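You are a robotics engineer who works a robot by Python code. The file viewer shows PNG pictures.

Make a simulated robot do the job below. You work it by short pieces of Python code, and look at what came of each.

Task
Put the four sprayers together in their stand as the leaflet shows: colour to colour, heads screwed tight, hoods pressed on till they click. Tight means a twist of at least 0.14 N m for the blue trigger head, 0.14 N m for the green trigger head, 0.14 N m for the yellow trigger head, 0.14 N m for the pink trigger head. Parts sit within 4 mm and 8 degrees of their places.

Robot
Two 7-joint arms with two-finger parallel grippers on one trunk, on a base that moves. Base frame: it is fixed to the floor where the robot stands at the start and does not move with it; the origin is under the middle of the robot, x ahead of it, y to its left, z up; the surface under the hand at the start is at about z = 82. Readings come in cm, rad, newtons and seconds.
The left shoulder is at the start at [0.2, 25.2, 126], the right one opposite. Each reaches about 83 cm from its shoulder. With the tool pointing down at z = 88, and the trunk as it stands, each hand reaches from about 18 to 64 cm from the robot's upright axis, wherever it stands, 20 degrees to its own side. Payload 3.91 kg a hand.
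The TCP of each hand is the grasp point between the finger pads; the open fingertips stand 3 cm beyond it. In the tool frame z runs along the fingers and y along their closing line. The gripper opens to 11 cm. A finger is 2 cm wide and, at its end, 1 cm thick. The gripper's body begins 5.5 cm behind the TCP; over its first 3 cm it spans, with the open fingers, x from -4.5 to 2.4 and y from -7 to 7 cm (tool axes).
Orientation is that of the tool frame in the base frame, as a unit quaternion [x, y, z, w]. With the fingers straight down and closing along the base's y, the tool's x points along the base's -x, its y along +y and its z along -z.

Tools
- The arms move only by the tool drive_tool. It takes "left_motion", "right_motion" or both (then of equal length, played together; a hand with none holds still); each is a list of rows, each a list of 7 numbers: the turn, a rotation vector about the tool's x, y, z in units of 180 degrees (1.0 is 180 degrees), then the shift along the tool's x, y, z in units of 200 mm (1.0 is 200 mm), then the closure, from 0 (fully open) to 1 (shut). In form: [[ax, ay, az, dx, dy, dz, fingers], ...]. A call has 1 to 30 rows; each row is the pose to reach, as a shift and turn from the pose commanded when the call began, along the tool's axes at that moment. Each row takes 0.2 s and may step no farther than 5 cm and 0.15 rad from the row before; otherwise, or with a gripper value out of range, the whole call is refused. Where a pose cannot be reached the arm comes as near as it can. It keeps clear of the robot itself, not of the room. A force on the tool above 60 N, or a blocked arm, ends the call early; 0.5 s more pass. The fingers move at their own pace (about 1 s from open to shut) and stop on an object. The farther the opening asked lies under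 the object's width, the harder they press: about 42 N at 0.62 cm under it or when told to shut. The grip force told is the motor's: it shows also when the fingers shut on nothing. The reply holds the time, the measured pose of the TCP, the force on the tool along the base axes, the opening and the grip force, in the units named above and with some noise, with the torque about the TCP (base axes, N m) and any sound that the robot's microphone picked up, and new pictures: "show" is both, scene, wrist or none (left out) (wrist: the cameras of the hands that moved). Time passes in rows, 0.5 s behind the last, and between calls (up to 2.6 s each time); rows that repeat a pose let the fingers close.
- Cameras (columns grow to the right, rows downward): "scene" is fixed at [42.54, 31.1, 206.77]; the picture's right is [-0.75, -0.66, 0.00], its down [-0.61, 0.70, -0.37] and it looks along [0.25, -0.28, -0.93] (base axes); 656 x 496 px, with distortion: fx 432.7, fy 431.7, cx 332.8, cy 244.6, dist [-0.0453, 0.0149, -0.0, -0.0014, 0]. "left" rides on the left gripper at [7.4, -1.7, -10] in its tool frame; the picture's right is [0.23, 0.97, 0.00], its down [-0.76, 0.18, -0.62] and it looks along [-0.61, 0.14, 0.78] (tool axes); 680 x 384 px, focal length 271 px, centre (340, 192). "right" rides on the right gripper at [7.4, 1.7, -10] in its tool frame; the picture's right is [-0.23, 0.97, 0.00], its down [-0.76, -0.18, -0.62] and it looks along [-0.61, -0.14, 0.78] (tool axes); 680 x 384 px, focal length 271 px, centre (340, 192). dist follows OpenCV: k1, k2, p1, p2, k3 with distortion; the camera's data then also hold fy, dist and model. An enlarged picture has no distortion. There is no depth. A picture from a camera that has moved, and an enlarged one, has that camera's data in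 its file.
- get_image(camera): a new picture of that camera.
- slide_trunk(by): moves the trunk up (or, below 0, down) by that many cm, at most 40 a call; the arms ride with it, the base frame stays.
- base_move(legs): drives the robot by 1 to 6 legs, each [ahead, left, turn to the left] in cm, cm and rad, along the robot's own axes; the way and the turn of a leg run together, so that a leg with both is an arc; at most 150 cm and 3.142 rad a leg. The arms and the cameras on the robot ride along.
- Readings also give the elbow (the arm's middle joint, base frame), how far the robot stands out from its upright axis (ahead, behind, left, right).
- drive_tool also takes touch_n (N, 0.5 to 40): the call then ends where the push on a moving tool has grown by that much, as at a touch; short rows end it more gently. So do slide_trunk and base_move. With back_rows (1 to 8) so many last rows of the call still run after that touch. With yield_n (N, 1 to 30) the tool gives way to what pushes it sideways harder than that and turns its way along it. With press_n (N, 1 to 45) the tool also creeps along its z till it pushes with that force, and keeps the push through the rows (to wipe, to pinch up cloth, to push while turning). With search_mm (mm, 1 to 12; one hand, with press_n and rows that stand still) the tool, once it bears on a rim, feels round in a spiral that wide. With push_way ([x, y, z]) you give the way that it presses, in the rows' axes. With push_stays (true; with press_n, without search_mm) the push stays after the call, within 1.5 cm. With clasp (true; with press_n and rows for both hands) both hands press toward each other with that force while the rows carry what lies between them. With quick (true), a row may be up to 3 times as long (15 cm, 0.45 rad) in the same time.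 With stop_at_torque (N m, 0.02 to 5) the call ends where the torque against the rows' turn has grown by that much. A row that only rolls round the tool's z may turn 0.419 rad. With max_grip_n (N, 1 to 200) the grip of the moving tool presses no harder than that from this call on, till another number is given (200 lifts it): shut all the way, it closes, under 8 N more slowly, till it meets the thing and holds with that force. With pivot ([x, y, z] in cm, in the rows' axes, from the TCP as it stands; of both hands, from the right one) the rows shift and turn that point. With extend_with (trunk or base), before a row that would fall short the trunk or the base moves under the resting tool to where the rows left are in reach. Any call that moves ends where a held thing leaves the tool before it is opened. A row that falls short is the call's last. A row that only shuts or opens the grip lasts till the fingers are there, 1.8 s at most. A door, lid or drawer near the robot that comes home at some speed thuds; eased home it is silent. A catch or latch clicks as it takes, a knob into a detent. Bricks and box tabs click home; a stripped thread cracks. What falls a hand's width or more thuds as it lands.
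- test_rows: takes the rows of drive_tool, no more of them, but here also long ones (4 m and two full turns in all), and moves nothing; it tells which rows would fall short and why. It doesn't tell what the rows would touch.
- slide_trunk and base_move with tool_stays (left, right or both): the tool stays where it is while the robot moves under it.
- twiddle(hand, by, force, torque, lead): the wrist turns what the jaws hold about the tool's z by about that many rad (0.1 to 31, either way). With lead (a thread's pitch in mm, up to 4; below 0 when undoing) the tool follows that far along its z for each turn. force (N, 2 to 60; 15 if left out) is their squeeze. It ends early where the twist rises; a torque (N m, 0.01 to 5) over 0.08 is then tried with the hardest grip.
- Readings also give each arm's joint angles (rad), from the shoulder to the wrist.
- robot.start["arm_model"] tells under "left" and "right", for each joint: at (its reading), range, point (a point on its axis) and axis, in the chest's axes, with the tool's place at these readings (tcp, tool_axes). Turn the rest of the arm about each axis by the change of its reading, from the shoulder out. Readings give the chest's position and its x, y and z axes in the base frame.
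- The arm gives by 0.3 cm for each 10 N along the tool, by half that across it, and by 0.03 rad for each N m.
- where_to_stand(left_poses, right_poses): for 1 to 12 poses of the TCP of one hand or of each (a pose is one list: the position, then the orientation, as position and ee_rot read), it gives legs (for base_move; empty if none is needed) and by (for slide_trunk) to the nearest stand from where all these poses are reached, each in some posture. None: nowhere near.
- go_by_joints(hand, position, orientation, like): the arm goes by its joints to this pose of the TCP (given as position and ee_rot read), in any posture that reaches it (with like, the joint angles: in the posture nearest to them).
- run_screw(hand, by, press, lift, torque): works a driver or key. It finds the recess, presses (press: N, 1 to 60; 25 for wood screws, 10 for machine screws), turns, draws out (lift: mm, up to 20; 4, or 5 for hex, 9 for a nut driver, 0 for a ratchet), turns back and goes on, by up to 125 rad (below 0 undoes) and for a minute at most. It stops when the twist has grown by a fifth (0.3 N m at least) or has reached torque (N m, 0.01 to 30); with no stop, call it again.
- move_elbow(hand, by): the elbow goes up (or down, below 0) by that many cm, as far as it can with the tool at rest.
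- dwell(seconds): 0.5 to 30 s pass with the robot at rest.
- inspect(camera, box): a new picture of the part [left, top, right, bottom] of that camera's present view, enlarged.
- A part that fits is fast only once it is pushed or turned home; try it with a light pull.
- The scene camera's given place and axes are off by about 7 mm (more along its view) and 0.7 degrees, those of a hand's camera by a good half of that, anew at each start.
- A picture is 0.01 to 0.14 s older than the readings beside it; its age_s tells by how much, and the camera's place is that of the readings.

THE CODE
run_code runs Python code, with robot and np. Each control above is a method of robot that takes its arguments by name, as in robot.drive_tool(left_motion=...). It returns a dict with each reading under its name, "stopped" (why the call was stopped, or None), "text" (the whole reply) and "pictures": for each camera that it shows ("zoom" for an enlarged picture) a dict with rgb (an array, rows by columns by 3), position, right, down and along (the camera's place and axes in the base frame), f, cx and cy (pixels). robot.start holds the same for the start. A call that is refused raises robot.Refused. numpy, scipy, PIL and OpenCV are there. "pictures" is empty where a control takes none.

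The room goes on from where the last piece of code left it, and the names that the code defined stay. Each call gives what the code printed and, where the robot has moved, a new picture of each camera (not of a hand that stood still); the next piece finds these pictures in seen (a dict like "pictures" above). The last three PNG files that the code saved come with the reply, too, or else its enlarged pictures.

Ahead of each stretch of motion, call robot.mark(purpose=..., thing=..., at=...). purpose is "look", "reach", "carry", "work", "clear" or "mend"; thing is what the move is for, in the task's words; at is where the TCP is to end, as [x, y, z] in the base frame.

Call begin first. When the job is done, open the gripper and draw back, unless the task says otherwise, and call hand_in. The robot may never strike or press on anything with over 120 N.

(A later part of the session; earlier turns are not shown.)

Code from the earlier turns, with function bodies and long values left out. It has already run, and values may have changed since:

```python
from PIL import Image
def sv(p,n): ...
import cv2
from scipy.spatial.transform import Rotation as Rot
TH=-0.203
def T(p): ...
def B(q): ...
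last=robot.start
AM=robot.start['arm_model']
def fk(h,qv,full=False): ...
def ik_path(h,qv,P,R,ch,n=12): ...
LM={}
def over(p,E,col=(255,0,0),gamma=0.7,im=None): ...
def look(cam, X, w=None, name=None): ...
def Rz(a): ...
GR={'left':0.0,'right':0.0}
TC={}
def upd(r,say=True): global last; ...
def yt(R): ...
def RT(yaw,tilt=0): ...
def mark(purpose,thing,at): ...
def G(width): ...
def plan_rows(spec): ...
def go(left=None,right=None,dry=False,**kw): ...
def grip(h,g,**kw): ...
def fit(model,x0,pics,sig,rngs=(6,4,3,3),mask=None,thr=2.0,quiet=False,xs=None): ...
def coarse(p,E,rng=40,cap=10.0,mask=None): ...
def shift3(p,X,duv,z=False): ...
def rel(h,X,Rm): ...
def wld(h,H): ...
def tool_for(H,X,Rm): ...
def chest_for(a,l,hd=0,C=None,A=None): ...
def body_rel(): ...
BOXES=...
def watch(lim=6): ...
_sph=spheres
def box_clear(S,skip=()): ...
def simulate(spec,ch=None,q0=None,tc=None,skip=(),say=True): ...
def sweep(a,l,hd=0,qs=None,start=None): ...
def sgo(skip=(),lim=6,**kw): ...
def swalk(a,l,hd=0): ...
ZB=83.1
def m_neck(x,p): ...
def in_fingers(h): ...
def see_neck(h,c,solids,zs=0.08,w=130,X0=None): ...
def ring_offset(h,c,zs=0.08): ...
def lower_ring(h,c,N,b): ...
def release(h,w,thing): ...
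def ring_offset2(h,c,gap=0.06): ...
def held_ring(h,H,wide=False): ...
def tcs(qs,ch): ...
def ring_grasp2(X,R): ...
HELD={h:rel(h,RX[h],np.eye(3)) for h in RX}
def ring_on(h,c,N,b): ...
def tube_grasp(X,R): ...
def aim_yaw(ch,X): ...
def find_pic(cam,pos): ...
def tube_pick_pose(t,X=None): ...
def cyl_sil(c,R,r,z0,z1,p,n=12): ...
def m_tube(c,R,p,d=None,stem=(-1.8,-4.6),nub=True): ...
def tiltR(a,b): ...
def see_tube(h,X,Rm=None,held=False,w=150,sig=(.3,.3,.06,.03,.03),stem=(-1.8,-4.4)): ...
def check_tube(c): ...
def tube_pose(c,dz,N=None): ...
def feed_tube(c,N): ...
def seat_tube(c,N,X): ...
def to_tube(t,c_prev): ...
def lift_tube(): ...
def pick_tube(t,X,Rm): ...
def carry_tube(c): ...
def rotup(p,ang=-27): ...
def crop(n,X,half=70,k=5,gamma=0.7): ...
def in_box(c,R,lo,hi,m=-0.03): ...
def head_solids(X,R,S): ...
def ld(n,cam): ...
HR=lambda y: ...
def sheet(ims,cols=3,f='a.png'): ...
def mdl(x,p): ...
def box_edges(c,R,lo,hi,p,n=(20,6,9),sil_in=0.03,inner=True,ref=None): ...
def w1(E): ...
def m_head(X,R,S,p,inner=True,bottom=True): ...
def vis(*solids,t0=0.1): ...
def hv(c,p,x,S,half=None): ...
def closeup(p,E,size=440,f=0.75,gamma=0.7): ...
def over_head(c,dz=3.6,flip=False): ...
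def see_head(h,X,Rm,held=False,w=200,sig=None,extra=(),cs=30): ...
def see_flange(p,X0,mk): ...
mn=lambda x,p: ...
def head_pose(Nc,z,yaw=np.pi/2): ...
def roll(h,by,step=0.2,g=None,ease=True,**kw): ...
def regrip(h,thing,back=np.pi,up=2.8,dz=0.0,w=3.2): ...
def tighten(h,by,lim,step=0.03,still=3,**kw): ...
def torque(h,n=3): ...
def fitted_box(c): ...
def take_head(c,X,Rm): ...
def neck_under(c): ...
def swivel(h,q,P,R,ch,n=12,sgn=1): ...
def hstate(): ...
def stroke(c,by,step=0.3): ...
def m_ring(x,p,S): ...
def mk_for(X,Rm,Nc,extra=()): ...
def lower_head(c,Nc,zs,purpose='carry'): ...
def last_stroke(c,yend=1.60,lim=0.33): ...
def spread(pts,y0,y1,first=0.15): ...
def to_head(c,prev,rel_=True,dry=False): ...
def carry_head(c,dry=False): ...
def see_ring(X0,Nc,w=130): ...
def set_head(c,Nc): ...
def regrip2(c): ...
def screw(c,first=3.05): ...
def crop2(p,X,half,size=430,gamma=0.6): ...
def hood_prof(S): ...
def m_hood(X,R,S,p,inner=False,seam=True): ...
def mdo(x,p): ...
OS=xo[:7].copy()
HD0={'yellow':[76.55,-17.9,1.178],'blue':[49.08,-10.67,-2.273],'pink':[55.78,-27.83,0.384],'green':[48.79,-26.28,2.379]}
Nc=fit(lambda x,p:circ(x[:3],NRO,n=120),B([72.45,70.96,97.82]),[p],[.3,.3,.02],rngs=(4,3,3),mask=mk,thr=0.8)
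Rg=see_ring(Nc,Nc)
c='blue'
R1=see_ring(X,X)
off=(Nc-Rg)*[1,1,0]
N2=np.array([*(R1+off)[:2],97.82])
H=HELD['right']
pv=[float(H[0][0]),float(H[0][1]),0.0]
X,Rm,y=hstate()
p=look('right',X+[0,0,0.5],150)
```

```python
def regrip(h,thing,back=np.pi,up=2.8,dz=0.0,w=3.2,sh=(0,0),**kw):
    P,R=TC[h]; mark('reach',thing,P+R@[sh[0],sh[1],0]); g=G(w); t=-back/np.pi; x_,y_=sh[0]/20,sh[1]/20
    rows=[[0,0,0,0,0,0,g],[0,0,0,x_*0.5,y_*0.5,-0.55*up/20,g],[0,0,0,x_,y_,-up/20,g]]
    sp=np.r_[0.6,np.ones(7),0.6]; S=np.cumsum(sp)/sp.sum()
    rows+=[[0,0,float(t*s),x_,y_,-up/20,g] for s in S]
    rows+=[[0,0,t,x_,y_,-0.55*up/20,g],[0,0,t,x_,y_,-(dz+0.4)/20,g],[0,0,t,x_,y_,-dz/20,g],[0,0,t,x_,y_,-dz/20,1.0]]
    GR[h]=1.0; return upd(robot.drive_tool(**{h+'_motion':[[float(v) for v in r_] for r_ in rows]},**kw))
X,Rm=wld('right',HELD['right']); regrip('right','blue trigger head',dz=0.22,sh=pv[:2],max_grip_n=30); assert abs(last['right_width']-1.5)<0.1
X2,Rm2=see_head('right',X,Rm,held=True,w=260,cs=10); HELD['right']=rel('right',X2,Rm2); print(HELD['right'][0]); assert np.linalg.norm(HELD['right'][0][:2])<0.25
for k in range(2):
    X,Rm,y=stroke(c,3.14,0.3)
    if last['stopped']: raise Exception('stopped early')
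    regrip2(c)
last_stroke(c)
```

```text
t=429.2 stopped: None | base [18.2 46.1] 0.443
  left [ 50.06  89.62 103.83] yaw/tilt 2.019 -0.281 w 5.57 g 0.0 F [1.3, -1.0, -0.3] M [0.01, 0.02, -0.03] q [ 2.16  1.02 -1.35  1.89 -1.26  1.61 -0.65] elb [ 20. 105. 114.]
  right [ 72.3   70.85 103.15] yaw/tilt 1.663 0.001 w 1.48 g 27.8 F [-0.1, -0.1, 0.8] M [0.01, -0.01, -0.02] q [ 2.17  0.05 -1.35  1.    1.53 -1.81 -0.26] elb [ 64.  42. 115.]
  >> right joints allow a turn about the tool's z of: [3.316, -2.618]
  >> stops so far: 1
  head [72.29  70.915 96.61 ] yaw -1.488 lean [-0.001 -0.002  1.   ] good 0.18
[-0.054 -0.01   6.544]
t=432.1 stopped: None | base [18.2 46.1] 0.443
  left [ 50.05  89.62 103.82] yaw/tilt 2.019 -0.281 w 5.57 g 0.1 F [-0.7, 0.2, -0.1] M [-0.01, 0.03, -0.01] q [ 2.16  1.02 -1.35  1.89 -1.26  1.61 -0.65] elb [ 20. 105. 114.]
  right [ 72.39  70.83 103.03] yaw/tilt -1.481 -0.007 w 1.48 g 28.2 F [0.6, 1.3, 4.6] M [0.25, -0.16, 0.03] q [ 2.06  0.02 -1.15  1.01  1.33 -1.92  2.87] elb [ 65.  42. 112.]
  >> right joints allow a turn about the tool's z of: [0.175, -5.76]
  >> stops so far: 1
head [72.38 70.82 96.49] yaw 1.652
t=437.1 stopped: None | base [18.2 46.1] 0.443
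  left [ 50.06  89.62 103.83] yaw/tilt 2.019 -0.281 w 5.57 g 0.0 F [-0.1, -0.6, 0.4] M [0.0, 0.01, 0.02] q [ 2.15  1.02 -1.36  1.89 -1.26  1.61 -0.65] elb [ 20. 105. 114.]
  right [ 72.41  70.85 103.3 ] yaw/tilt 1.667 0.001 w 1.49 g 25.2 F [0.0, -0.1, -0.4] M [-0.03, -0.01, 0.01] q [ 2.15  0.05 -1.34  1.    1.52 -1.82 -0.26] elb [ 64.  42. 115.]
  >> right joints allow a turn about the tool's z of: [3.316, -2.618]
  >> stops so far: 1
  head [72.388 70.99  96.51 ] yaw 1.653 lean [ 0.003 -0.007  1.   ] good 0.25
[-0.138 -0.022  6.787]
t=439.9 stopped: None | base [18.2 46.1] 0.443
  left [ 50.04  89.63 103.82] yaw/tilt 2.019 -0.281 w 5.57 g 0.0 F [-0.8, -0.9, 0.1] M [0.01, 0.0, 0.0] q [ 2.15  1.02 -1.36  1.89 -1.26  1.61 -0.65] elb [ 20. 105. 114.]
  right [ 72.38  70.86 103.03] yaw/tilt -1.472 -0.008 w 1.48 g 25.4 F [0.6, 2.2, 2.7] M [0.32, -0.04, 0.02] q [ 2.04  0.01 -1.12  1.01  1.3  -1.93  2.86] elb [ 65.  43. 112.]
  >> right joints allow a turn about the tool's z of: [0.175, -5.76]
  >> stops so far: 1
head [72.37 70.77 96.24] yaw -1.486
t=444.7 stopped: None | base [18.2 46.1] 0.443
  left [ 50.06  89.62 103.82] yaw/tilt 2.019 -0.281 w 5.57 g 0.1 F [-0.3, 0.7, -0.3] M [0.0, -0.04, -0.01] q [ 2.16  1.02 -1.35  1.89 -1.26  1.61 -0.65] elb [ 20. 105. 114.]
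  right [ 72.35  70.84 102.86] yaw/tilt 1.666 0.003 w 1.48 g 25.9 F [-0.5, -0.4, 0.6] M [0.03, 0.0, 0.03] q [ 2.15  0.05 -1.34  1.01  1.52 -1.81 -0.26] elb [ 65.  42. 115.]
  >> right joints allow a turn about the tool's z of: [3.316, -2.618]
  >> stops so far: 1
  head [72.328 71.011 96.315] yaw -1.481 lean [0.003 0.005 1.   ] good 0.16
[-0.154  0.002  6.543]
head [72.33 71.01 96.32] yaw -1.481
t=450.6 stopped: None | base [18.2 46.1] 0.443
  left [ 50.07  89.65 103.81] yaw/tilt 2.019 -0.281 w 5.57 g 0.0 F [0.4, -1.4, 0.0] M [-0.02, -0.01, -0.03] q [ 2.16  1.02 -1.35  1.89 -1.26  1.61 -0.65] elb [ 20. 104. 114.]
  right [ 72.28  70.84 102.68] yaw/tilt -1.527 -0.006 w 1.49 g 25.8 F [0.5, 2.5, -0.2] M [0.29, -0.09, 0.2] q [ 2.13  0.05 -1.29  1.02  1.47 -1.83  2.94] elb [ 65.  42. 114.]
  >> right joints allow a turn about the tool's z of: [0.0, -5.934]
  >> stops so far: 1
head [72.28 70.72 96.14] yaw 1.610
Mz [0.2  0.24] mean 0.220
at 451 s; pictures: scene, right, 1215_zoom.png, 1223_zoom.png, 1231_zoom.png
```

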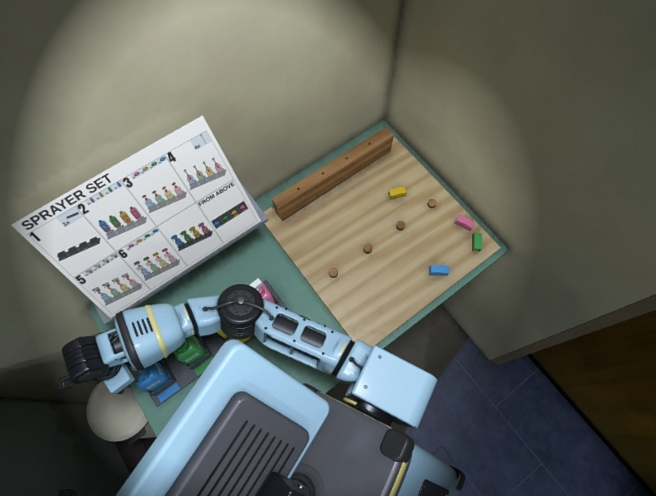

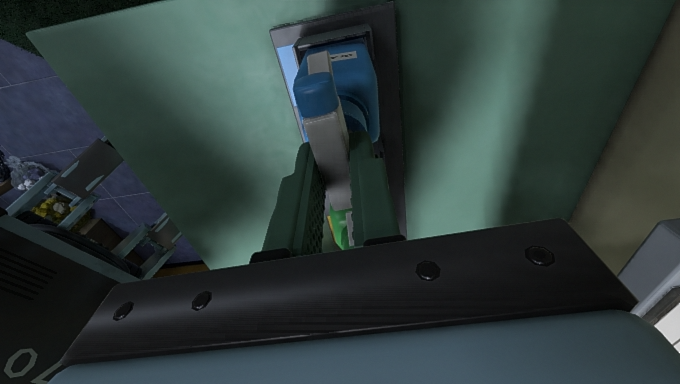

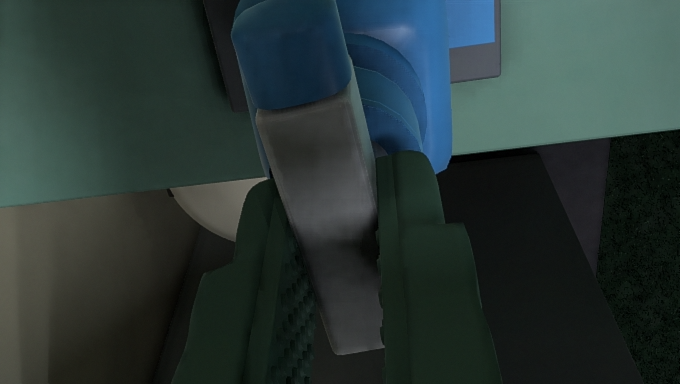

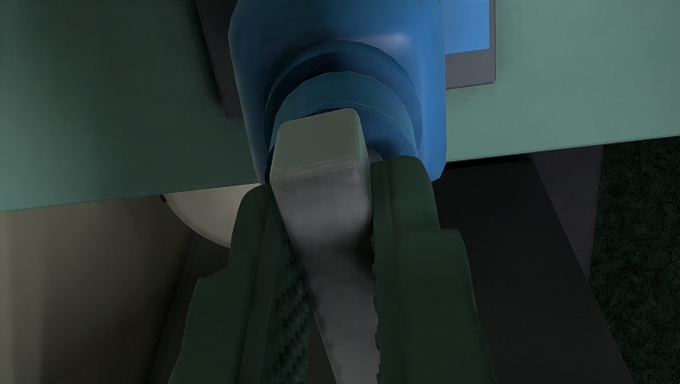

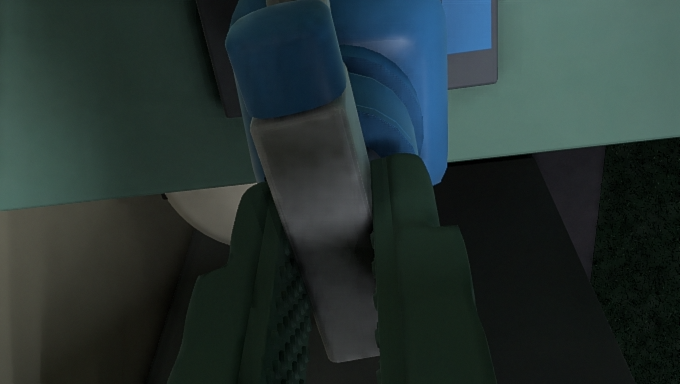

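```python
fitted_box('blue')
def _sph2(h,qv,ch,width=8):
    C,A=ch; p,r,pts,axs=fk(h,qv,True); S=_sph(h,qv,ch,width); S[5,3]=7.2; p=C+A@p; r=A@r
    for k,(v,rad) in enumerate([([0,-3.3,-7.6],3.3),([0,3.3,-7.6],3.3),([-2.6,0,-8.0],2.6),([7.9,-1.7 if h=='left' else 1.7,-10.9],2.3)]): S[14+k]=[*(p+r@np.array(v)),rad]
    return S
OZ=3.5
def over_hood(c,yaw,tilt=0,dz=3.8,dx=0):
    a_,l_,d_=HD0[c]; R=RT(yaw,tilt); tip=B([a_+dx*np.cos(d_),l_+dx*np.sin(d_),ZB+0.5+abs(np.sin(tilt))+dz]); return tip-3*R[:,2],R
P,R=TC['right']; y0=yt(R)[0]; Pp,Rp=over_hood('blue',-2.273)
g0=GR['right']; GR['right']=G(4.2)
wps=spread([P+[0,0,4.2],B([69,58,107]),B([64,28,100]),Pp+[0,0,3]],y0,-2.273,first=-0.0)+[(Pp,Rp)]
sp=dict(wps=wps,v=4.0,w=0.14,blend=2); qs=simulate({'right':sp},skip=('blue_n',)); GR['right']=g0
Rv=RT(1.6,0); Nt=T(LM['N1blue'])
w2=[(Pp+[0,0,3],RT(-2.1,0)),(B([60,12,96]),RT(-0.7,0)),(B([65,30,103]),RT(0.4,0)),(B([67,55,107.5]),RT(1.3,0)),(B([Nt[0],Nt[1],107.5]),Rv)]
simulate({'right':dict(wps=w2,v=4.2,w=0.145,blend=3)},q0=qs,tc={'right':(Pp-[0,0,3.8],Rp)},skip=('o_blue',))
```

```text
BAD rows 26 arm-arm (15.1, 0) ik 3.6 joint (0.0, 'r2') | arm {'right': (3.3, 'leaflet0:15', 0)} | fingers {'right': (-1.2, 'pink_n:4', 10)} {'right': [1.49, 2.57, -1.68, 2.01, 1.88, -0.99, 2.04]}
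BAD rows 31 arm-arm (13.9, 30) ik 1.4 joint (0.0, 'r2') | arm {'right': (5.4, 'pink_n:5', 26)} | fingers {'right': (1.5, 'table:5', 0)} {'right': [2.21, 0.0, -1.25, 0.92, 1.49, -1.9, -0.23]}
at 451 s; pictures: none, as the robot has not moved
```

```python
def spheres(h,qv,ch,width=8): return _sph2(h,qv,ch,width)
C_,A_=body_rel(); qref=np.array([2.15,1.6,-1.55,2.2,1.55,-1.6,-0.5]); rg=np.array(AM['right']['range'])
def place_pose(c,yaw,tilt,dz=0,dx=0):
    n=T(LM['N1'+c]); R=RT(yaw,tilt); tip=B([n[0],n[1]+0.25+dx,96.2+3.63+0.5+abs(np.sin(tilt))+dz]); return tip-3*R[:,2],R
def ev(P,R,ch,yaw):
    q=qref.copy(); C,A=ch; p,r=fk('right',q); y0=yt(A@r)[0]; q[6]=np.clip(q[6]-(yaw-y0),-2.9,2.9)
    q,e,pts=ik_path('right',q,P,R,ch); S=spheres('right',q,ch,3.5); SL=spheres('left',last['left_joint angles'],ch,6)
    D=(np.linalg.norm(S[:,None,:3]-SL[None,:,:3],axis=-1)-S[:,None,3]-SL[None,:,3]).min()
    return '%s e%.1f elb %s clr %s LR %.1f'%(q.round(2),e,T(pts[3]).round(0),box_clear(S[:18]),D)
opts={'blue':[(-2.273,0.45,0)],'yellow':[(1.178,0.0,0),(1.178,0.2,0)],'pink':[(0.384,-0.3,1.0),(0.384,-0.45,1.2),(0.384-np.pi,0.4,1.0)],'green':[(2.379,-0.3,0.5),(2.379,-0.4,0.8),(-0.763,0.15,0)]}
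for st in [(18.4,41,0.25),(18.4,41,0.32)]:
    ch=chest_for(*st,C_,A_); print(st,'left',box_clear(spheres('left',last['left_joint angles'],ch,6)))
    for c_ in opts:
        for y_,t_,dx in opts[c_]:
            rear=abs(y_-HD0[c_][2])<0.1; yp=1.6 if rear else 1.6-np.pi
            print(' ',c_,round(y_,2),t_,'pick ',ev(*over_hood(c_,y_,t_,0,dx),ch,y_)); print('      place',ev(*place_pose(c_,yp,t_,3,dx),ch,yp))
```

```text
(18.4, 41, 0.25) left (7.7, 'blue_n:20')
  blue -2.27 0.45 pick  [ 1.94  2.01 -1.74  2.25  1.27 -1.73  2.79] e0.0 elb [ 28. -15. 112.] clr (4.8, 'o_blue:15') LR 49.7
      place [ 2.24 -0.16 -1.4   0.82  1.74 -1.37 -0.36] e0.0 elb [ 60.  34. 117.] clr (4.6, 'leaflet0:14') LR 5.9
  yellow 1.18 0.0 pick  [ 2.01  1.43 -1.69  1.07  1.65 -1.41 -1.29] e0.0 elb [ 47. -11. 110.] clr (4.9, 'o_yellow:15') LR 49.7
      place [ 2.3   0.31 -1.48  1.41  1.76 -1.76 -0.22] e0.0 elb [ 64.  19. 119.] clr (5.0, 'leaflet0:14') LR 20.6
  yellow 1.18 0.2 pick  [ 2.01  1.45 -1.72  0.96  1.89 -1.37 -1.46] e0.0 elb [ 46. -12. 110.] clr (4.8, 'rightwall:12') LR 49.8
      place [ 2.28  0.44 -1.44  1.53  1.79 -1.59 -0.22] e0.0 elb [ 64.  15. 118.] clr (4.9, 'leaflet0:14') LR 22.9
  pink 0.38 -0.3 pick  [ 2.    1.83 -1.72  1.35  1.47 -1.6  -0.6 ] e0.0 elb [ 34. -15. 111.] clr (1.7, 'rightwall:14') LR 50.0
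      place [ 2.36  0.43 -1.57  1.54  1.75 -1.99 -0.25] e0.0 elb [ 63.  15. 120.] clr (5.0, 'leaflet0:14') LR 23.8
  pink 0.38 -0.45 pick  [ 1.96  1.74 -1.72  1.29  1.42 -1.7  -0.58] e0.0 elb [ 37. -15. 111.] clr (2.3, 'rightwall:14') LR 50.0
      place [ 2.47  0.33 -1.77  1.47  1.83 -1.98 -0.28] e0.0 elb [ 63.  18. 123.] clr (4.8, 'leaflet0:14') LR 20.5
  pink -2.76 0.4 pick  [ 1.98  1.77 -1.73  1.31  1.43 -1.67  2.56] e0.0 elb [ 36. -15. 111.] clr (2.0, 'rightwall:15') LR 50.0
      place [ 2.43  0.37 -1.69  1.49  1.8  -1.99  2.88] e0.0 elb [ 63.  17. 122.] clr (4.9, 'leaflet0:15') LR 21.7
  green 2.38 -0.3 pick  [ 2.11  2.42 -1.77  1.91  1.33 -1.16 -2.59] e0.0 elb [ 15. -11. 110.] clr (2.5, 'rightwall:17') LR 48.6
      place [ 2.38 -0.26 -1.69  0.7   1.78 -1.91 -0.42] e1.9 elb [ 58.  37. 120.] clr (5.8, 'leaflet0:14') LR 6.3
  green 2.38 -0.4 pick  [ 2.11  2.48 -1.79  1.98  1.24 -1.07 -2.54] e0.0 elb [ 13. -10. 110.] clr (3.8, 'rightwall:17') LR 48.3
      place [ 2.34 -0.24 -1.6   0.76  1.66 -2.   -0.38] e3.7 elb [ 58.  36. 119.] clr (6.3, 'leaflet0:14') LR 5.4
  green -0.76 0.15 pick  [ 2.11  2.32 -1.75  1.77  1.45 -1.3   0.49] e0.0 elb [ 18. -12. 110.] clr (2.7, 'rightwall:12') LR 49.0
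      place [ 2.44 -0.24 -1.82  0.7   1.99 -1.77  2.69] e0.0 elb [ 58.  36. 122.] clr (5.0, 'leaflet0:15') LR 8.3
(18.4, 41, 0.32) left (11.2, 'blue_n:20')
  blue -2.27 0.45 pick  [ 1.93  2.14 -1.76  2.27  1.26 -1.7   2.75] e0.0 elb [ 28. -14. 113.] clr (4.8, 'o_blue:15') LR 49.5
      place [ 2.23 -0.02 -1.4   0.97  1.72 -1.36 -0.26] e0.0 elb [ 63.  33. 117.] clr (4.6, 'leaflet0:14') LR 9.5
  yellow 1.18 0.0 pick  [ 2.03  1.55 -1.72  1.11  1.66 -1.4  -1.3 ] e0.0 elb [ 47. -11. 111.] clr (4.9, 'o_yellow:15') LR 49.9
      place [ 2.3   0.42 -1.48  1.5   1.77 -1.77 -0.16] e0.0 elb [ 65.  19. 119.] clr (5.0, 'leaflet0:14') LR 24.1
  yellow 1.18 0.2 pick  [ 2.05  1.57 -1.76  1.    1.89 -1.36 -1.47] e0.0 elb [ 46. -11. 111.] clr (4.8, 'rightwall:12') LR 49.9
      place [ 2.28  0.55 -1.44  1.62  1.79 -1.6  -0.17] e0.0 elb [ 65.  15. 118.] clr (4.9, 'leaflet0:14') LR 26.5
  pink 0.38 -0.3 pick  [ 2.    1.93 -1.73  1.35  1.47 -1.59 -0.63] e0.0 elb [ 35. -14. 111.] clr (1.7, 'rightwall:14') LR 49.9
      place [ 2.36  0.54 -1.57  1.63  1.77 -2.   -0.19] e0.0 elb [ 65.  14. 120.] clr (5.0, 'leaflet0:14') LR 27.3
  pink 0.38 -0.45 pick  [ 1.96  1.84 -1.74  1.3   1.42 -1.68 -0.6 ] e0.0 elb [ 38. -14. 111.] clr (2.3, 'rightwall:14') LR 49.9
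      place [ 2.48  0.44 -1.78  1.56  1.84 -1.99 -0.22] e0.0 elb [ 64.  18. 123.] clr (4.8, 'leaflet0:14') LR 24.0
  pink -2.76 0.4 pick  [ 1.99  1.88 -1.74  1.32  1.43 -1.65  2.53] e0.0 elb [ 36. -14. 111.] clr (2.0, 'rightwall:15') LR 49.9
      place [ 2.44  0.48 -1.7   1.58  1.81 -2.    2.93] e0.0 elb [ 64.  16. 122.] clr (4.9, 'leaflet0:15') LR 25.2
  green 2.38 -0.3 pick  [ 2.13  2.53 -1.76  1.89  1.34 -1.17 -2.65] e0.0 elb [ 16.  -9. 109.] clr (2.5, 'rightwall:17') LR 48.2
      place [ 2.33 -0.26 -1.6   0.58  1.65 -2.   -0.46] e0.0 elb [ 58.  40. 119.] clr (5.0, 'leaflet0:14') LR 9.0
  green 2.38 -0.4 pick  [ 1.94  2.56 -1.8   1.96  1.33 -0.9  -2.55] e0.0 elb [ 15.  -9. 114.] clr (3.8, 'rightwall:17') LR 48.0
      place [ 2.38 -0.35 -1.83  0.48  1.82 -2.   -0.53] e0.8 elb [ 56.  42. 120.] clr (5.3, 'leaflet0:14') LR 7.4
  green -0.76 0.15 pick  [ 2.12  2.42 -1.74  1.75  1.45 -1.3   0.44] e0.0 elb [ 19. -11. 110.] clr (2.7, 'rightwall:12') LR 48.6
      place [ 2.46 -0.09 -1.83  0.88  1.99 -1.74  2.79] e0.0 elb [ 60.  35. 123.] clr (5.0, 'leaflet0:15') LR 11.7
at 451 s; pictures: none, as the robot has not moved
```

```python
ST=(18.4,40.5,0.27); P,R=TC['right']; y0=yt(R)[0]
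g0=GR['right']; GR['right']=G(4.2)
sp1=dict(wps=[(P+[0,0,4.2],R),(B([65,63,107]),RT(-1.6,0.05)),(B([63.5,27,100]),RT(-1.8,0.2))],v=4.0,blend=2)
qs=simulate({'right':sp1},skip=('blue_n',)); ok1=simulate.ok; ch2=sweep(*ST,qs=qs)
x_,y_,th=last['robot x, y, heading']; Q=Rz(TH+ST[2]-th); Pw=B([ST[0],ST[1],0])+Q@(B([63.5,27,100])-[x_,y_,0]); Rw=Q@RT(-1.8,0.2); print(T(Pw),yt(Rw))
Pp,Rp=over_hood('blue',-2.273,0.45)
sp2=dict(wps=[(Pp-3*Rp[:,2],Rp),(Pp,Rp)],v=3.5,blend=2)
simulate({'right':sp2},ch=ch2,q0=qs,tc={'right':(Pw,Rw)}); GR['right']=g0
assert ok1 and sweep.ok and simulate.ok
release('right',4.2,'blue trigger head'); P,R=TC['right']; sp1['wps'][0]=(P+[0,0,4.2],R)
mark('reach','blue hood',Pp-[0,0,3.8]); sgo(right=sp1,skip=('blue_n',)); swalk(*ST); sgo(right=sp2)
```

```text
BAD rows 15 arm-arm (15.3, 3) ik 3.5 joint (0.0, 'r7') | arm {'right': (3.4, 'pink_n:15', 11)} | fingers {'right': (-0.9, 'pink_n:4', 10)} {'right': [2.93, 1.39, -2.25, 2.26, 1.81, -1.79, 2.98]}
OK  sweep (4.6, 'pink_n:17', 'right', np.float64(0.0)) amax 18.4
[ 59.707  13.86  100.   ] (np.float64(-1.973), np.float64(0.19999999999999998))
BAD rows 10 arm-arm (48.7, 7) ik 2.9 joint (0.04, 'r1') | arm {'right': (8.4, 'o_blue:15', 9)} | fingers {'right': (1.5, 'o_blue:5', 9)} {'right': [0.8, 2.27, -1.0, 2.29, 1.6, -1.14, 2.83]}
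Traceback (most recent call last):
  File "code182", line 9, in <module>
    assert ok1 and sweep.ok and simulate.ok
           ^^^^^^^^^^^^^^^^^^^^^^^^^^^^^^^^
AssertionError
at 451 s; pictures: none, as the robot has not moved
```

```python
P,R=TC['right']; g0=GR['right']; GR['right']=G(4.2); Pm,Rm_=B([64,24,100.5]),RT(-1.3,0.0)
sp1=dict(wps=[(P+[0,0,4.2],RT(-1.48,0)),(B([65,63,107]),RT(-1.25,0.0)),(B([64.3,44,105]),RT(-1.2,0.0)),(Pm,Rm_)],v=4.0,blend=2)
qs=simulate({'right':sp1},skip=('blue_n',)); ok1=simulate.ok; ch2=sweep(*ST,qs=qs)
x_,y_,th=last['robot x, y, heading']; Q=Rz(TH+ST[2]-th); Pw=B([ST[0],ST[1],0])+Q@(Pm-[x_,y_,0]); Rw=Q@Rm_; print(T(Pw),yt(Rw))
Pp,Rp=over_hood('blue',-2.273,0.45)
sp2=dict(wps=[(Pp-3*Rp[:,2],RT(-2.2,0.42)),(Pp,Rp)],v=3.5,blend=2)
simulate({'right':sp2},ch=ch2,q0=qs,tc={'right':(Pw,Rw)}); GR['right']=g0
assert ok1 and sweep.ok and simulate.ok
release('right',4.2,'blue trigger head'); P,R=TC['right']; sp1['wps'][0]=(P+[0,0,4.2],RT(-1.48,0))
mark('reach','blue hood',Pp-[0,0,3.8]); sgo(right=sp1,skip=('blue_n',)); swalk(*ST); sgo(right=sp2)
```

```text
BAD rows 16 arm-arm (13.8, 3) ik 0.0 joint (0.01, 'r7') | arm {'right': (5.0, 'leaflet0:15', 0)} | fingers {'right': (2.3, 'green_n:5', 3)} {'right': [2.34, 1.6, -1.52, 2.36, 1.8, -1.8, 2.53]}
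OK  sweep (8.2, 'pink_n:15', 'right', np.float64(0.0)) amax 18.4
[ 59.683  10.819 100.5  ] (np.float64(-1.473), np.float64(0.0))
BAD rows 10 arm-arm (49.6, 8) ik 0.0 joint (0.03, 'r6') | arm {'right': (8.4, 'o_blue:15', 9)} | fingers {'right': (1.5, 'o_blue:5', 9)} {'right': [2.13, 2.08, -1.73, 2.29, 1.3, -1.92, 2.73]}
Traceback (most recent call last):
  File "code183", line 8, in <module>
    assert ok1 and sweep.ok and simulate.ok
           ^^^^^^^^^^^^^^^^^^^^^^^^^^^^^^^^
AssertionError
at 451 s; pictures: none, as the robot has not moved
```

```python
P,R=TC['right']; g0=GR['right']; GR['right']=G(4.2); Pm,Rm_=B([64,22,97]),RT(-1.35,0.0)
sp1=dict(wps=[(P+[0,0,4.2],RT(-1.42,0)),(B([65,63,107]),RT(-1.1,0.0)),(B([64.3,42,104]),RT(-1.1,0.0)),(Pm,Rm_)],v=4.0,blend=2)
qs=simulate({'right':sp1},skip=('blue_n',)); ok1=simulate.ok; ch2=sweep(*ST,qs=qs)
x_,y_,th=last['robot x, y, heading']; Q=Rz(TH+ST[2]-th); Pw=B([ST[0],ST[1],0])+Q@(Pm-[x_,y_,0]); Rw=Q@Rm_; print(T(Pw),yt(Rw))
Pp,Rp=over_hood('blue',-2.273,0.42)
sp2=dict(wps=[(Pp-2*Rp[:,2],RT(-2.2,0.38)),(Pp,Rp)],v=3.5,blend=2)
simulate({'right':sp2},ch=ch2,q0=qs,tc={'right':(Pw,Rw)}); GR['right']=g0
assert ok1 and sweep.ok and simulate.ok
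release('right',4.2,'blue trigger head'); P,R=TC['right']; sp1['wps'][0]=(P+[0,0,4.2],RT(-1.42,0))
mark('reach','blue hood',Pp-[0,0,3.8]); sgo(right=sp1,skip=('blue_n',)); swalk(*ST); sgo(right=sp2)
```

```text
BAD rows 17 arm-arm (13.2, 3) ik 0.0 joint (0.03, 'r6') | arm {'right': (3.9, 'pink_n:15', 12)} | fingers {'right': (2.4, 'pink_n:5', 10)} {'right': [1.71, 1.71, -1.05, 2.38, 1.72, -1.64, 2.48]}
OK  sweep (7.4, 'pink_n:17', 'right', np.float64(0.0)) amax 18.4
[59.339  8.849 97.   ] (np.float64(-1.523), np.float64(0.0))
OK  rows 9 arm-arm (49.5, 6) ik 0.0 joint (0.11, 'r4') | arm {'right': (8.5, 'o_blue:15', 8)} | fingers {'right': (1.5, 'o_blue:5', 8)} {'right': [1.53, 2.11, -1.37, 2.29, 1.44, -1.58, 2.78]}
Traceback (most recent call last):
  File "code184", line 8, in <module>
    assert ok1 and sweep.ok and simulate.ok
           ^^^^^^^^^^^^^^^^^^^^^^^^^^^^^^^^
AssertionError
at 451 s; pictures: none, as the robot has not moved
```

```python
GR['right']=G(4.2); print(robot.test_rows(**plan_rows({'right':sp1}))['text']); GR['right']=1.0
release('right',4.2,'blue trigger head'); P,R=TC['right']; sp1['wps'][0]=(P+[0,0,4.2],RT(-1.42,0))
mark('reach','blue hood',Pp-[0,0,3.8]); go(right=sp1); watch(); swalk(*ST); sgo(right=sp2)
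def hood_solids(X,R): return [in_box(X,R,[-OS[0]/2,-OS[1],0],[OS[0]/2,OS[1],OS[3]],-0.08),in_box(X,R,[-OS[0]/2+1,-OS[1],0],[OS[0]/2,OS[1],OS[6]],-0.08)]
def see_hood(h,X,Rm,held=False,w=230,sig=None,cs=30,extra=()):
    p=look(h,X+1.5*Rm[:,2],w); sig=sig or ([.3,.3,.15,.02,.02,.02] if held else [.3,.3,.08,.004,.004,.03])
    mk=vis(in_fingers(h),*extra)
    X0=shift3(p,X+1.5*Rm[:,2],coarse(p,m_hood(X,Rm,OS,p),cs,mask=mk),z=True)-1.5*Rm[:,2]
    RR=lambda x:Rot.from_rotvec(x[3:6]).as_matrix()@Rm
    f=lambda x,p:m_hood(np.array(x[:3]),RR(x),OS,p)
    x=fit(f,np.r_[X0,0,0,0],[p],sig,rngs=(8,5,4,3,3),thr=0.8,mask=mk,quiet=True)
    E=f(x,p); see_hood.im=over(p,E[mk(p,E,None)]); see_hood.p=p; Rn=RR(x)
    print('  hood',T(x[:3]).round(3),'yaw %.3f'%yawof(Rn),'lean',(Rz(-TH)@Rn[:,2]).round(3),'good %.2f'%fit.good); return x[:3],Rn
def yawof(R): return (np.arctan2(R[1,0],R[0,0])-TH+np.pi)%(2*np.pi)-np.pi
c='blue'; X,Rm=see_hood('right',B([*HD0[c][:2],ZB]),HR(HD0[c][2]))
def big(im,k=1.8,f='a.png'): Image.fromarray(cv2.resize(im,None,fx=k,fy=k,interpolation=cv2.INTER_CUBIC)).save(f)
big(see_hood.im); sv(look('scene',B([72.4,55,97]),200),'b.png')
```

```text
every row is in reach
t=451.9 stopped: None | base [18.2 46.1] 0.443
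  left [ 50.06  89.63 103.82] yaw/tilt 2.019 -0.281 w 5.57 g 0.1 F [0.2, -0.1, 0.1] M [0.02, 0.0, -0.03] q [ 2.16  1.02 -1.35  1.89 -1.26  1.61 -0.65] elb [ 20. 104. 114.]
  right [ 72.45  70.79 102.62] yaw/tilt -1.539 0.002 w 4.21 g 0.0 F [0.1, 0.3, -0.1] M [0.02, -0.01, 0.01] q [ 2.13  0.04 -1.29  1.01  1.47 -1.84  2.94] elb [ 65.  42. 114.]
  >> right joints allow a turn about the tool's z of: [0.0, -5.934]
  >> stops so far: 1
t=455.9 stopped: None | base [18.2 46.1] 0.443
  left [ 50.06  89.63 103.82] yaw/tilt 2.019 -0.281 w 5.57 g 0.1 F [-0.3, 0.2, 0.1] M [0.03, -0.02, 0.0] q [ 2.18  1.02 -1.37  1.89 -1.25  1.61 -0.65] elb [ 20. 105. 114.]
  right [64.13 21.87 97.06] yaw/tilt -1.350 0.002 w 4.21 g 0.0 F [0.3, -0.5, -0.2] M [0.01, 0.01, -0.05] q [ 2.2   1.7  -1.5   2.38  1.7  -1.71  2.48] elb [ 49.  -4. 111.]
  >> right joints allow a turn about the tool's z of: [0.524, -5.411]
  >> stops so far: 1
OK  sweep (7.4, 'pink_n:17', 'right', np.float64(0.0)) amax 18.4
t=457.4 stopped: None | base [18.4 40.8] 0.275
  left [ 57.26  78.01 103.91] yaw/tilt 1.847 -0.281 w 5.57 g 0.1 F [-0.7, -0.1, -0.3] M [-0.03, -0.01, 0.01] q [ 2.18  1.02 -1.37  1.89 -1.25  1.61 -0.65] elb [ 30.  98. 114.]
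  right [59.67  8.89 96.92] yaw/tilt -1.520 0.001 w 4.21 g 0.0 F [-0.4, -0.1, 0.0] M [-0.03, 0.01, 0.03] q [ 2.2   1.7  -1.5   2.38  1.7  -1.71  2.48] elb [ 40. -14. 111.]
  >> stops so far: 1
t=459.7 stopped: None | base [18.4 40.8] 0.275
  left [ 57.27  78.02 103.89] yaw/tilt 1.846 -0.281 w 5.57 g 0.2 F [-0.1, 0.2, 0.2] M [0.0, -0.01, 0.02] q [ 2.18  1.02 -1.37  1.89 -1.25  1.61 -0.65] elb [ 30.  98. 114.]
  right [49.7  -9.87 90.65] yaw/tilt -2.271 0.425 w 4.21 g 0.1 F [0.0, 0.2, 0.6] M [0.0, 0.01, -0.03] q [ 1.78  2.1  -1.51  2.29  1.39 -1.72  2.75] elb [ 27. -15. 116.]
  >> right joints allow a turn about the tool's z of: [0.175, -5.76]
  >> stops so far: 1
  hood [ 49.042 -10.802  83.121] yaw -2.263 lean [-0.001  0.     1.   ] good 0.35
at 460 s; pictures: scene, right, left, a.png, b.png
```

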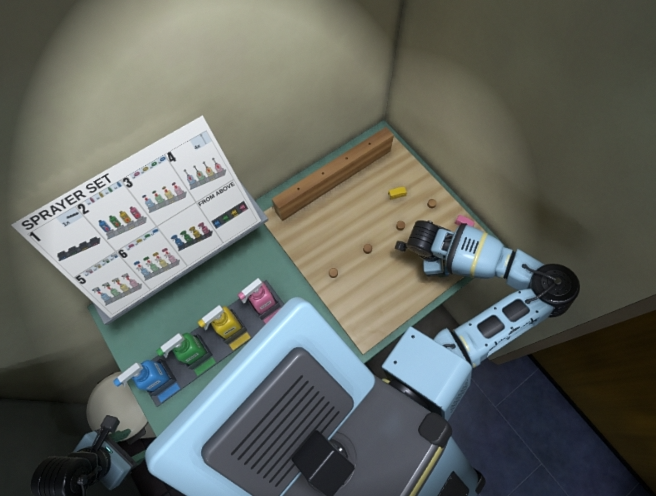

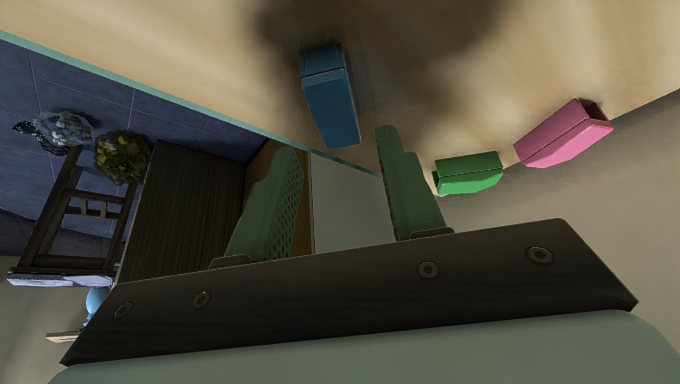

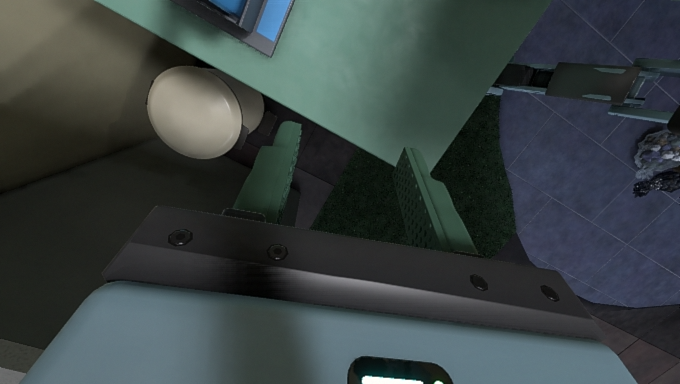

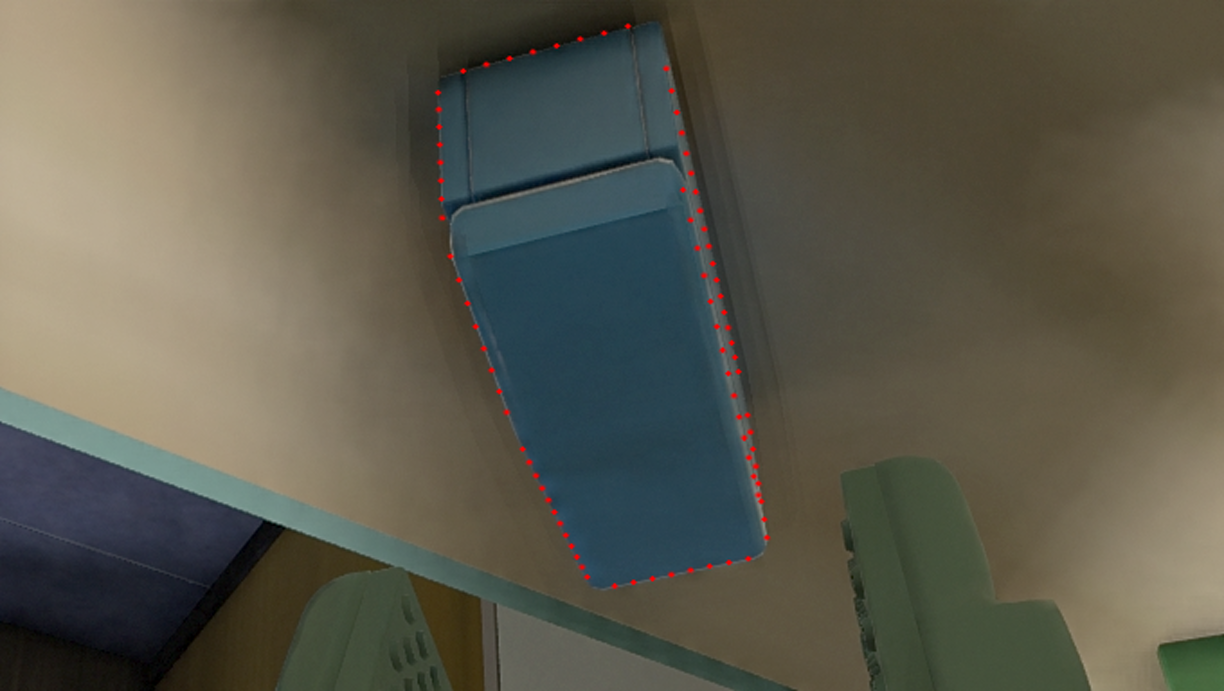

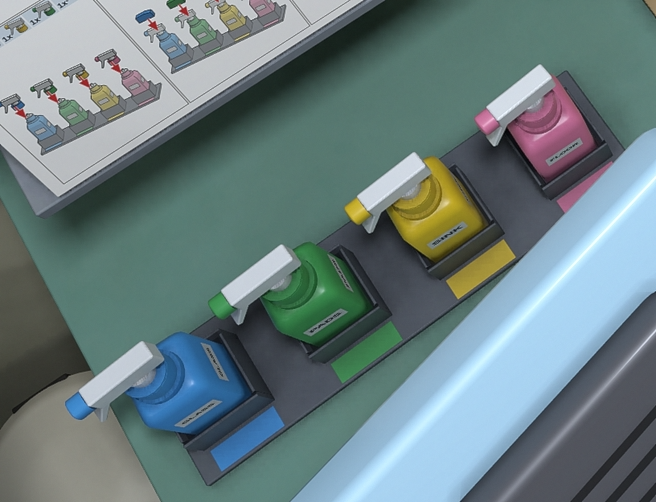

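```python
Xo,Ro=X,Rm; HF={}; ims=[]
def in_fingers(h,_f=in_fingers): return (lambda X:np.zeros(X.shape[:-1],bool)) if h=='scene' else _f(h)
for c_ in ['pink','yellow','green','blue']:
    n=LM['N1'+c_]; HF[c_]=see_head('scene',np.array([n[0],n[1],96.2]),HR(1.61),w=60,sig=[.3,.3,.01,.002,.002,.05],cs=15); ims.append(see_head.im)
sheet(ims,2,'b.png')
def take_hood(c,X,Rm,yaw,tilt,dx=0.0):
    HD0[c]=[*T(X)[:2],yawof(Rm)]; Pg,Rg=over_hood(c,yaw,tilt,0,dx); mark('reach',c+' hood',Pg)
    sgo(right=dict(wps=[(Pg,Rg)],v=1.5),skip=('o_'+c,'table'))
    grip('right',1.0,max_grip_n=40); assert abs(last['right_width']-2.15)<0.15
    X,Rm=see_hood('right',np.array([X[0],X[1],ZB]),Rm,held=True,cs=18); HELD['right']=rel('right',X,Rm); print(HELD['right'][0]); BOXES.pop('o_'+c)
take_hood('blue',Xo,Ro,yawof(Ro)-0.004,0.42); big(see_hood.im)
```

```text
head [72.473 36.112 96.2  ] yaw 1.638 lean [-0. -0.  1.] good 0.37
  head [72.468 47.7   96.2  ] yaw 1.625 lean [ 0. -0.  1.] good 0.42
  head [72.478 59.311 96.2  ] yaw 1.618 lean [-0. -0.  1.] good 0.43
  head [72.467 70.91  96.2  ] yaw 1.627 lean [0. 0. 1.] good 0.38
t=461.0 stopped: None | base [18.4 40.8] 0.275
  left [ 57.28  78.01 103.86] yaw/tilt 1.846 -0.281 w 5.57 g 0.0 F [-0.5, -0.6, 0.1] M [0.04, -0.01, 0.0] q [ 2.18  1.02 -1.37  1.89 -1.25  1.6  -0.65] elb [ 30.  98. 114.]
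  right [49.75 -9.87 86.65] yaw/tilt -2.271 0.416 w 4.21 g 0.1 F [-0.9, -0.8, 0.0] M [0.01, 0.0, -0.02] q [ 1.78  2.07 -1.65  2.27  1.31 -1.61  2.79] elb [ 28. -15. 115.]
  >> right joints allow a turn about the tool's z of: [0.175, -5.76]
  >> stops so far: 1
t=461.8 stopped: None | base [18.4 40.8] 0.275
  left [ 57.26  78.01 103.89] yaw/tilt 1.846 -0.281 w 5.57 g 0.1 F [0.1, 0.2, 0.1] M [0.02, -0.03, 0.02] q [ 2.18  1.02 -1.37  1.89 -1.25  1.6  -0.65] elb [ 30.  98. 114.]
  right [49.78 -9.82 86.67] yaw/tilt -2.271 0.415 w 2.2 g 41.6 F [-0.4, 0.4, -0.1] M [0.01, -0.01, -0.04] q [ 1.78  2.06 -1.65  2.27  1.31 -1.61  2.79] elb [ 28. -15. 115.]
  >> right joints allow a turn about the tool's z of: [0.175, -5.76]
  >> stops so far: 1
  hood [ 49.022 -10.76   83.141] yaw -2.262 lean [-0.003  0.003  1.   ] good 0.17
[0.321 0.009 3.72 ]
at 462 s; pictures: scene, right, b.png, a.png
```

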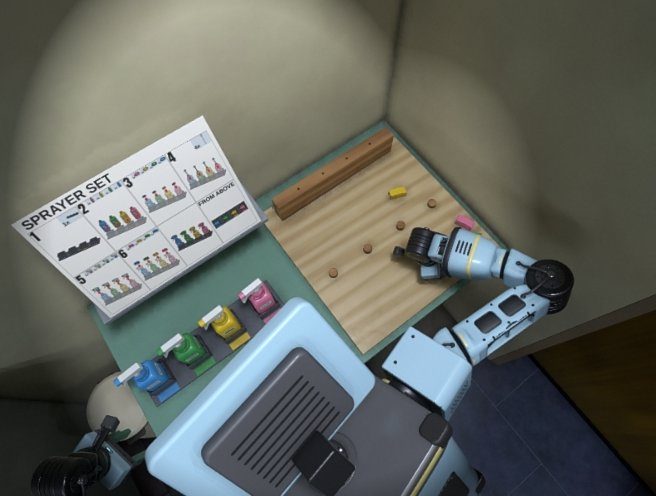

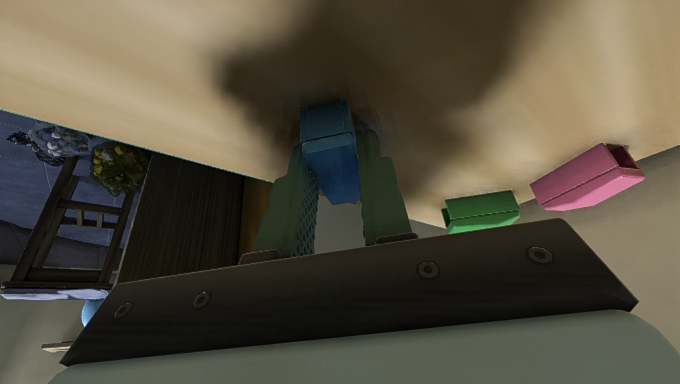

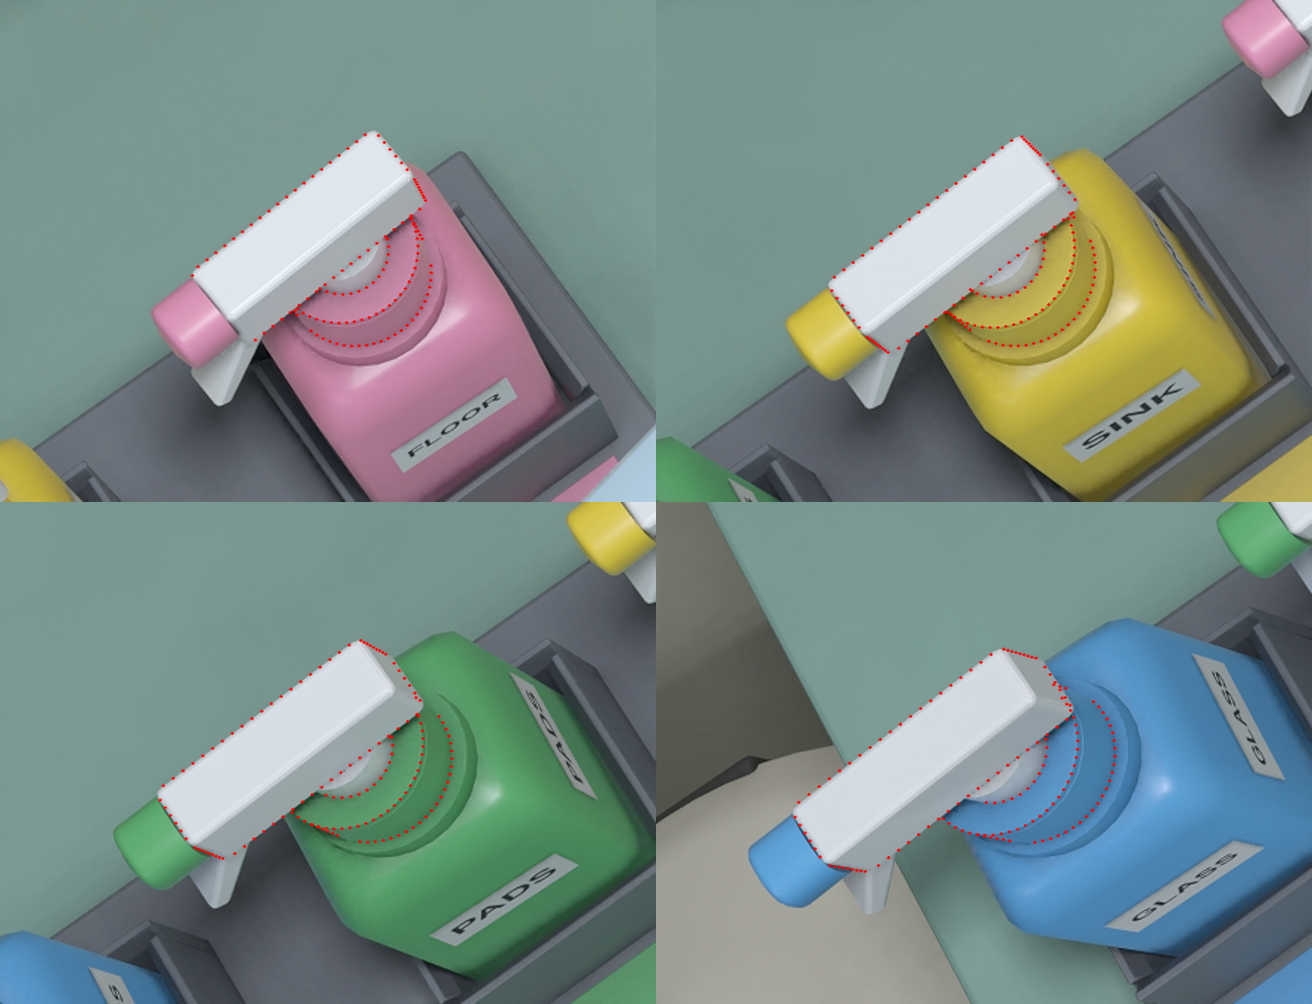

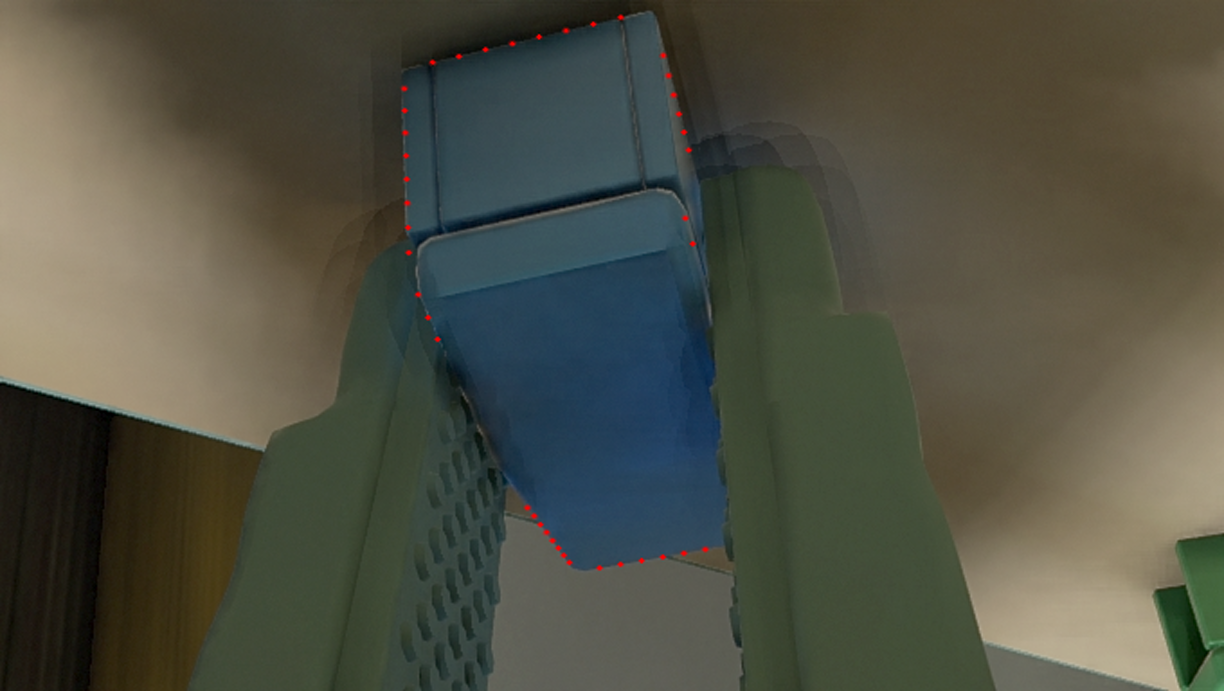

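```python
SEAT=np.array([0.245,0,3.63])
def hood_target(Xh,Rh,dz,dx=0.0,dy=0.0):
    R=HR(yawof(Rh)); return tool_for(HELD['right'],Xh+R@(SEAT+[dx,dy,dz]),R)
P,R=TC['right']; Pf,Rf=hood_target(*HF['blue'],4.0); print(T(Pf),yt(Rf))
wA=[(P+[0,0,3.5],RT(-2.15,0.42)),(B([61,4,94]),RT(-0.9,0.3)),(B([65,20,99]),RT(0.2,0.25))]
wB=[(B([65,42,105]),RT(1.1,0.35)),(B([67,62,108]),RT(1.55,0.42)),(Pf,Rf)]
spA=dict(wps=wA,v=4.2,w=0.143,blend=3); qs=simulate({'right':spA},skip=('table',))
spB=dict(wps=wB,v=4.0,w=0.14,blend=3); simulate({'right':spB},q0=qs,tc={'right':wA[-1]})
spC=dict(wps=wA+wB,v=4.6,w=0.147,blend=3); simulate({'right':spC},skip=('table',))
```

```text
[ 72.517  69.951 107.364] (np.float64(1.6180817059368797), np.float64(0.4145043472557672))
BAD rows 20 arm-arm (46.6, 19) ik 0.0 joint (0.04, 'r4') | arm {'right': (8.4, 'table:14', 0)} | fingers {'right': (11.0, 'o_green:5', 0)} {'right': [1.96, 1.33, -1.21, 2.39, 1.51, -1.65, 1.11]}
OK  rows 16 arm-arm (6.4, 15) ik 0.0 joint (0.13, 'r4') | arm {'right': (5.0, 'leaflet0:14', 15)} | fingers {'right': (2.4, 'blue_n:5', 15)} {'right': [2.19, -0.2, -1.23, 0.73, 1.57, -1.49, -0.39]}
BAD rows 32 arm-arm (6.4, 31) ik 0.0 joint (0.04, 'r4') | arm {'right': (5.0, 'leaflet0:14', 31)} | fingers {'right': (2.4, 'blue_n:5', 31)} {'right': [2.19, -0.2, -1.23, 0.73, 1.57, -1.49, -0.39]}
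at 462 s; pictures: none, as the robot has not moved
```

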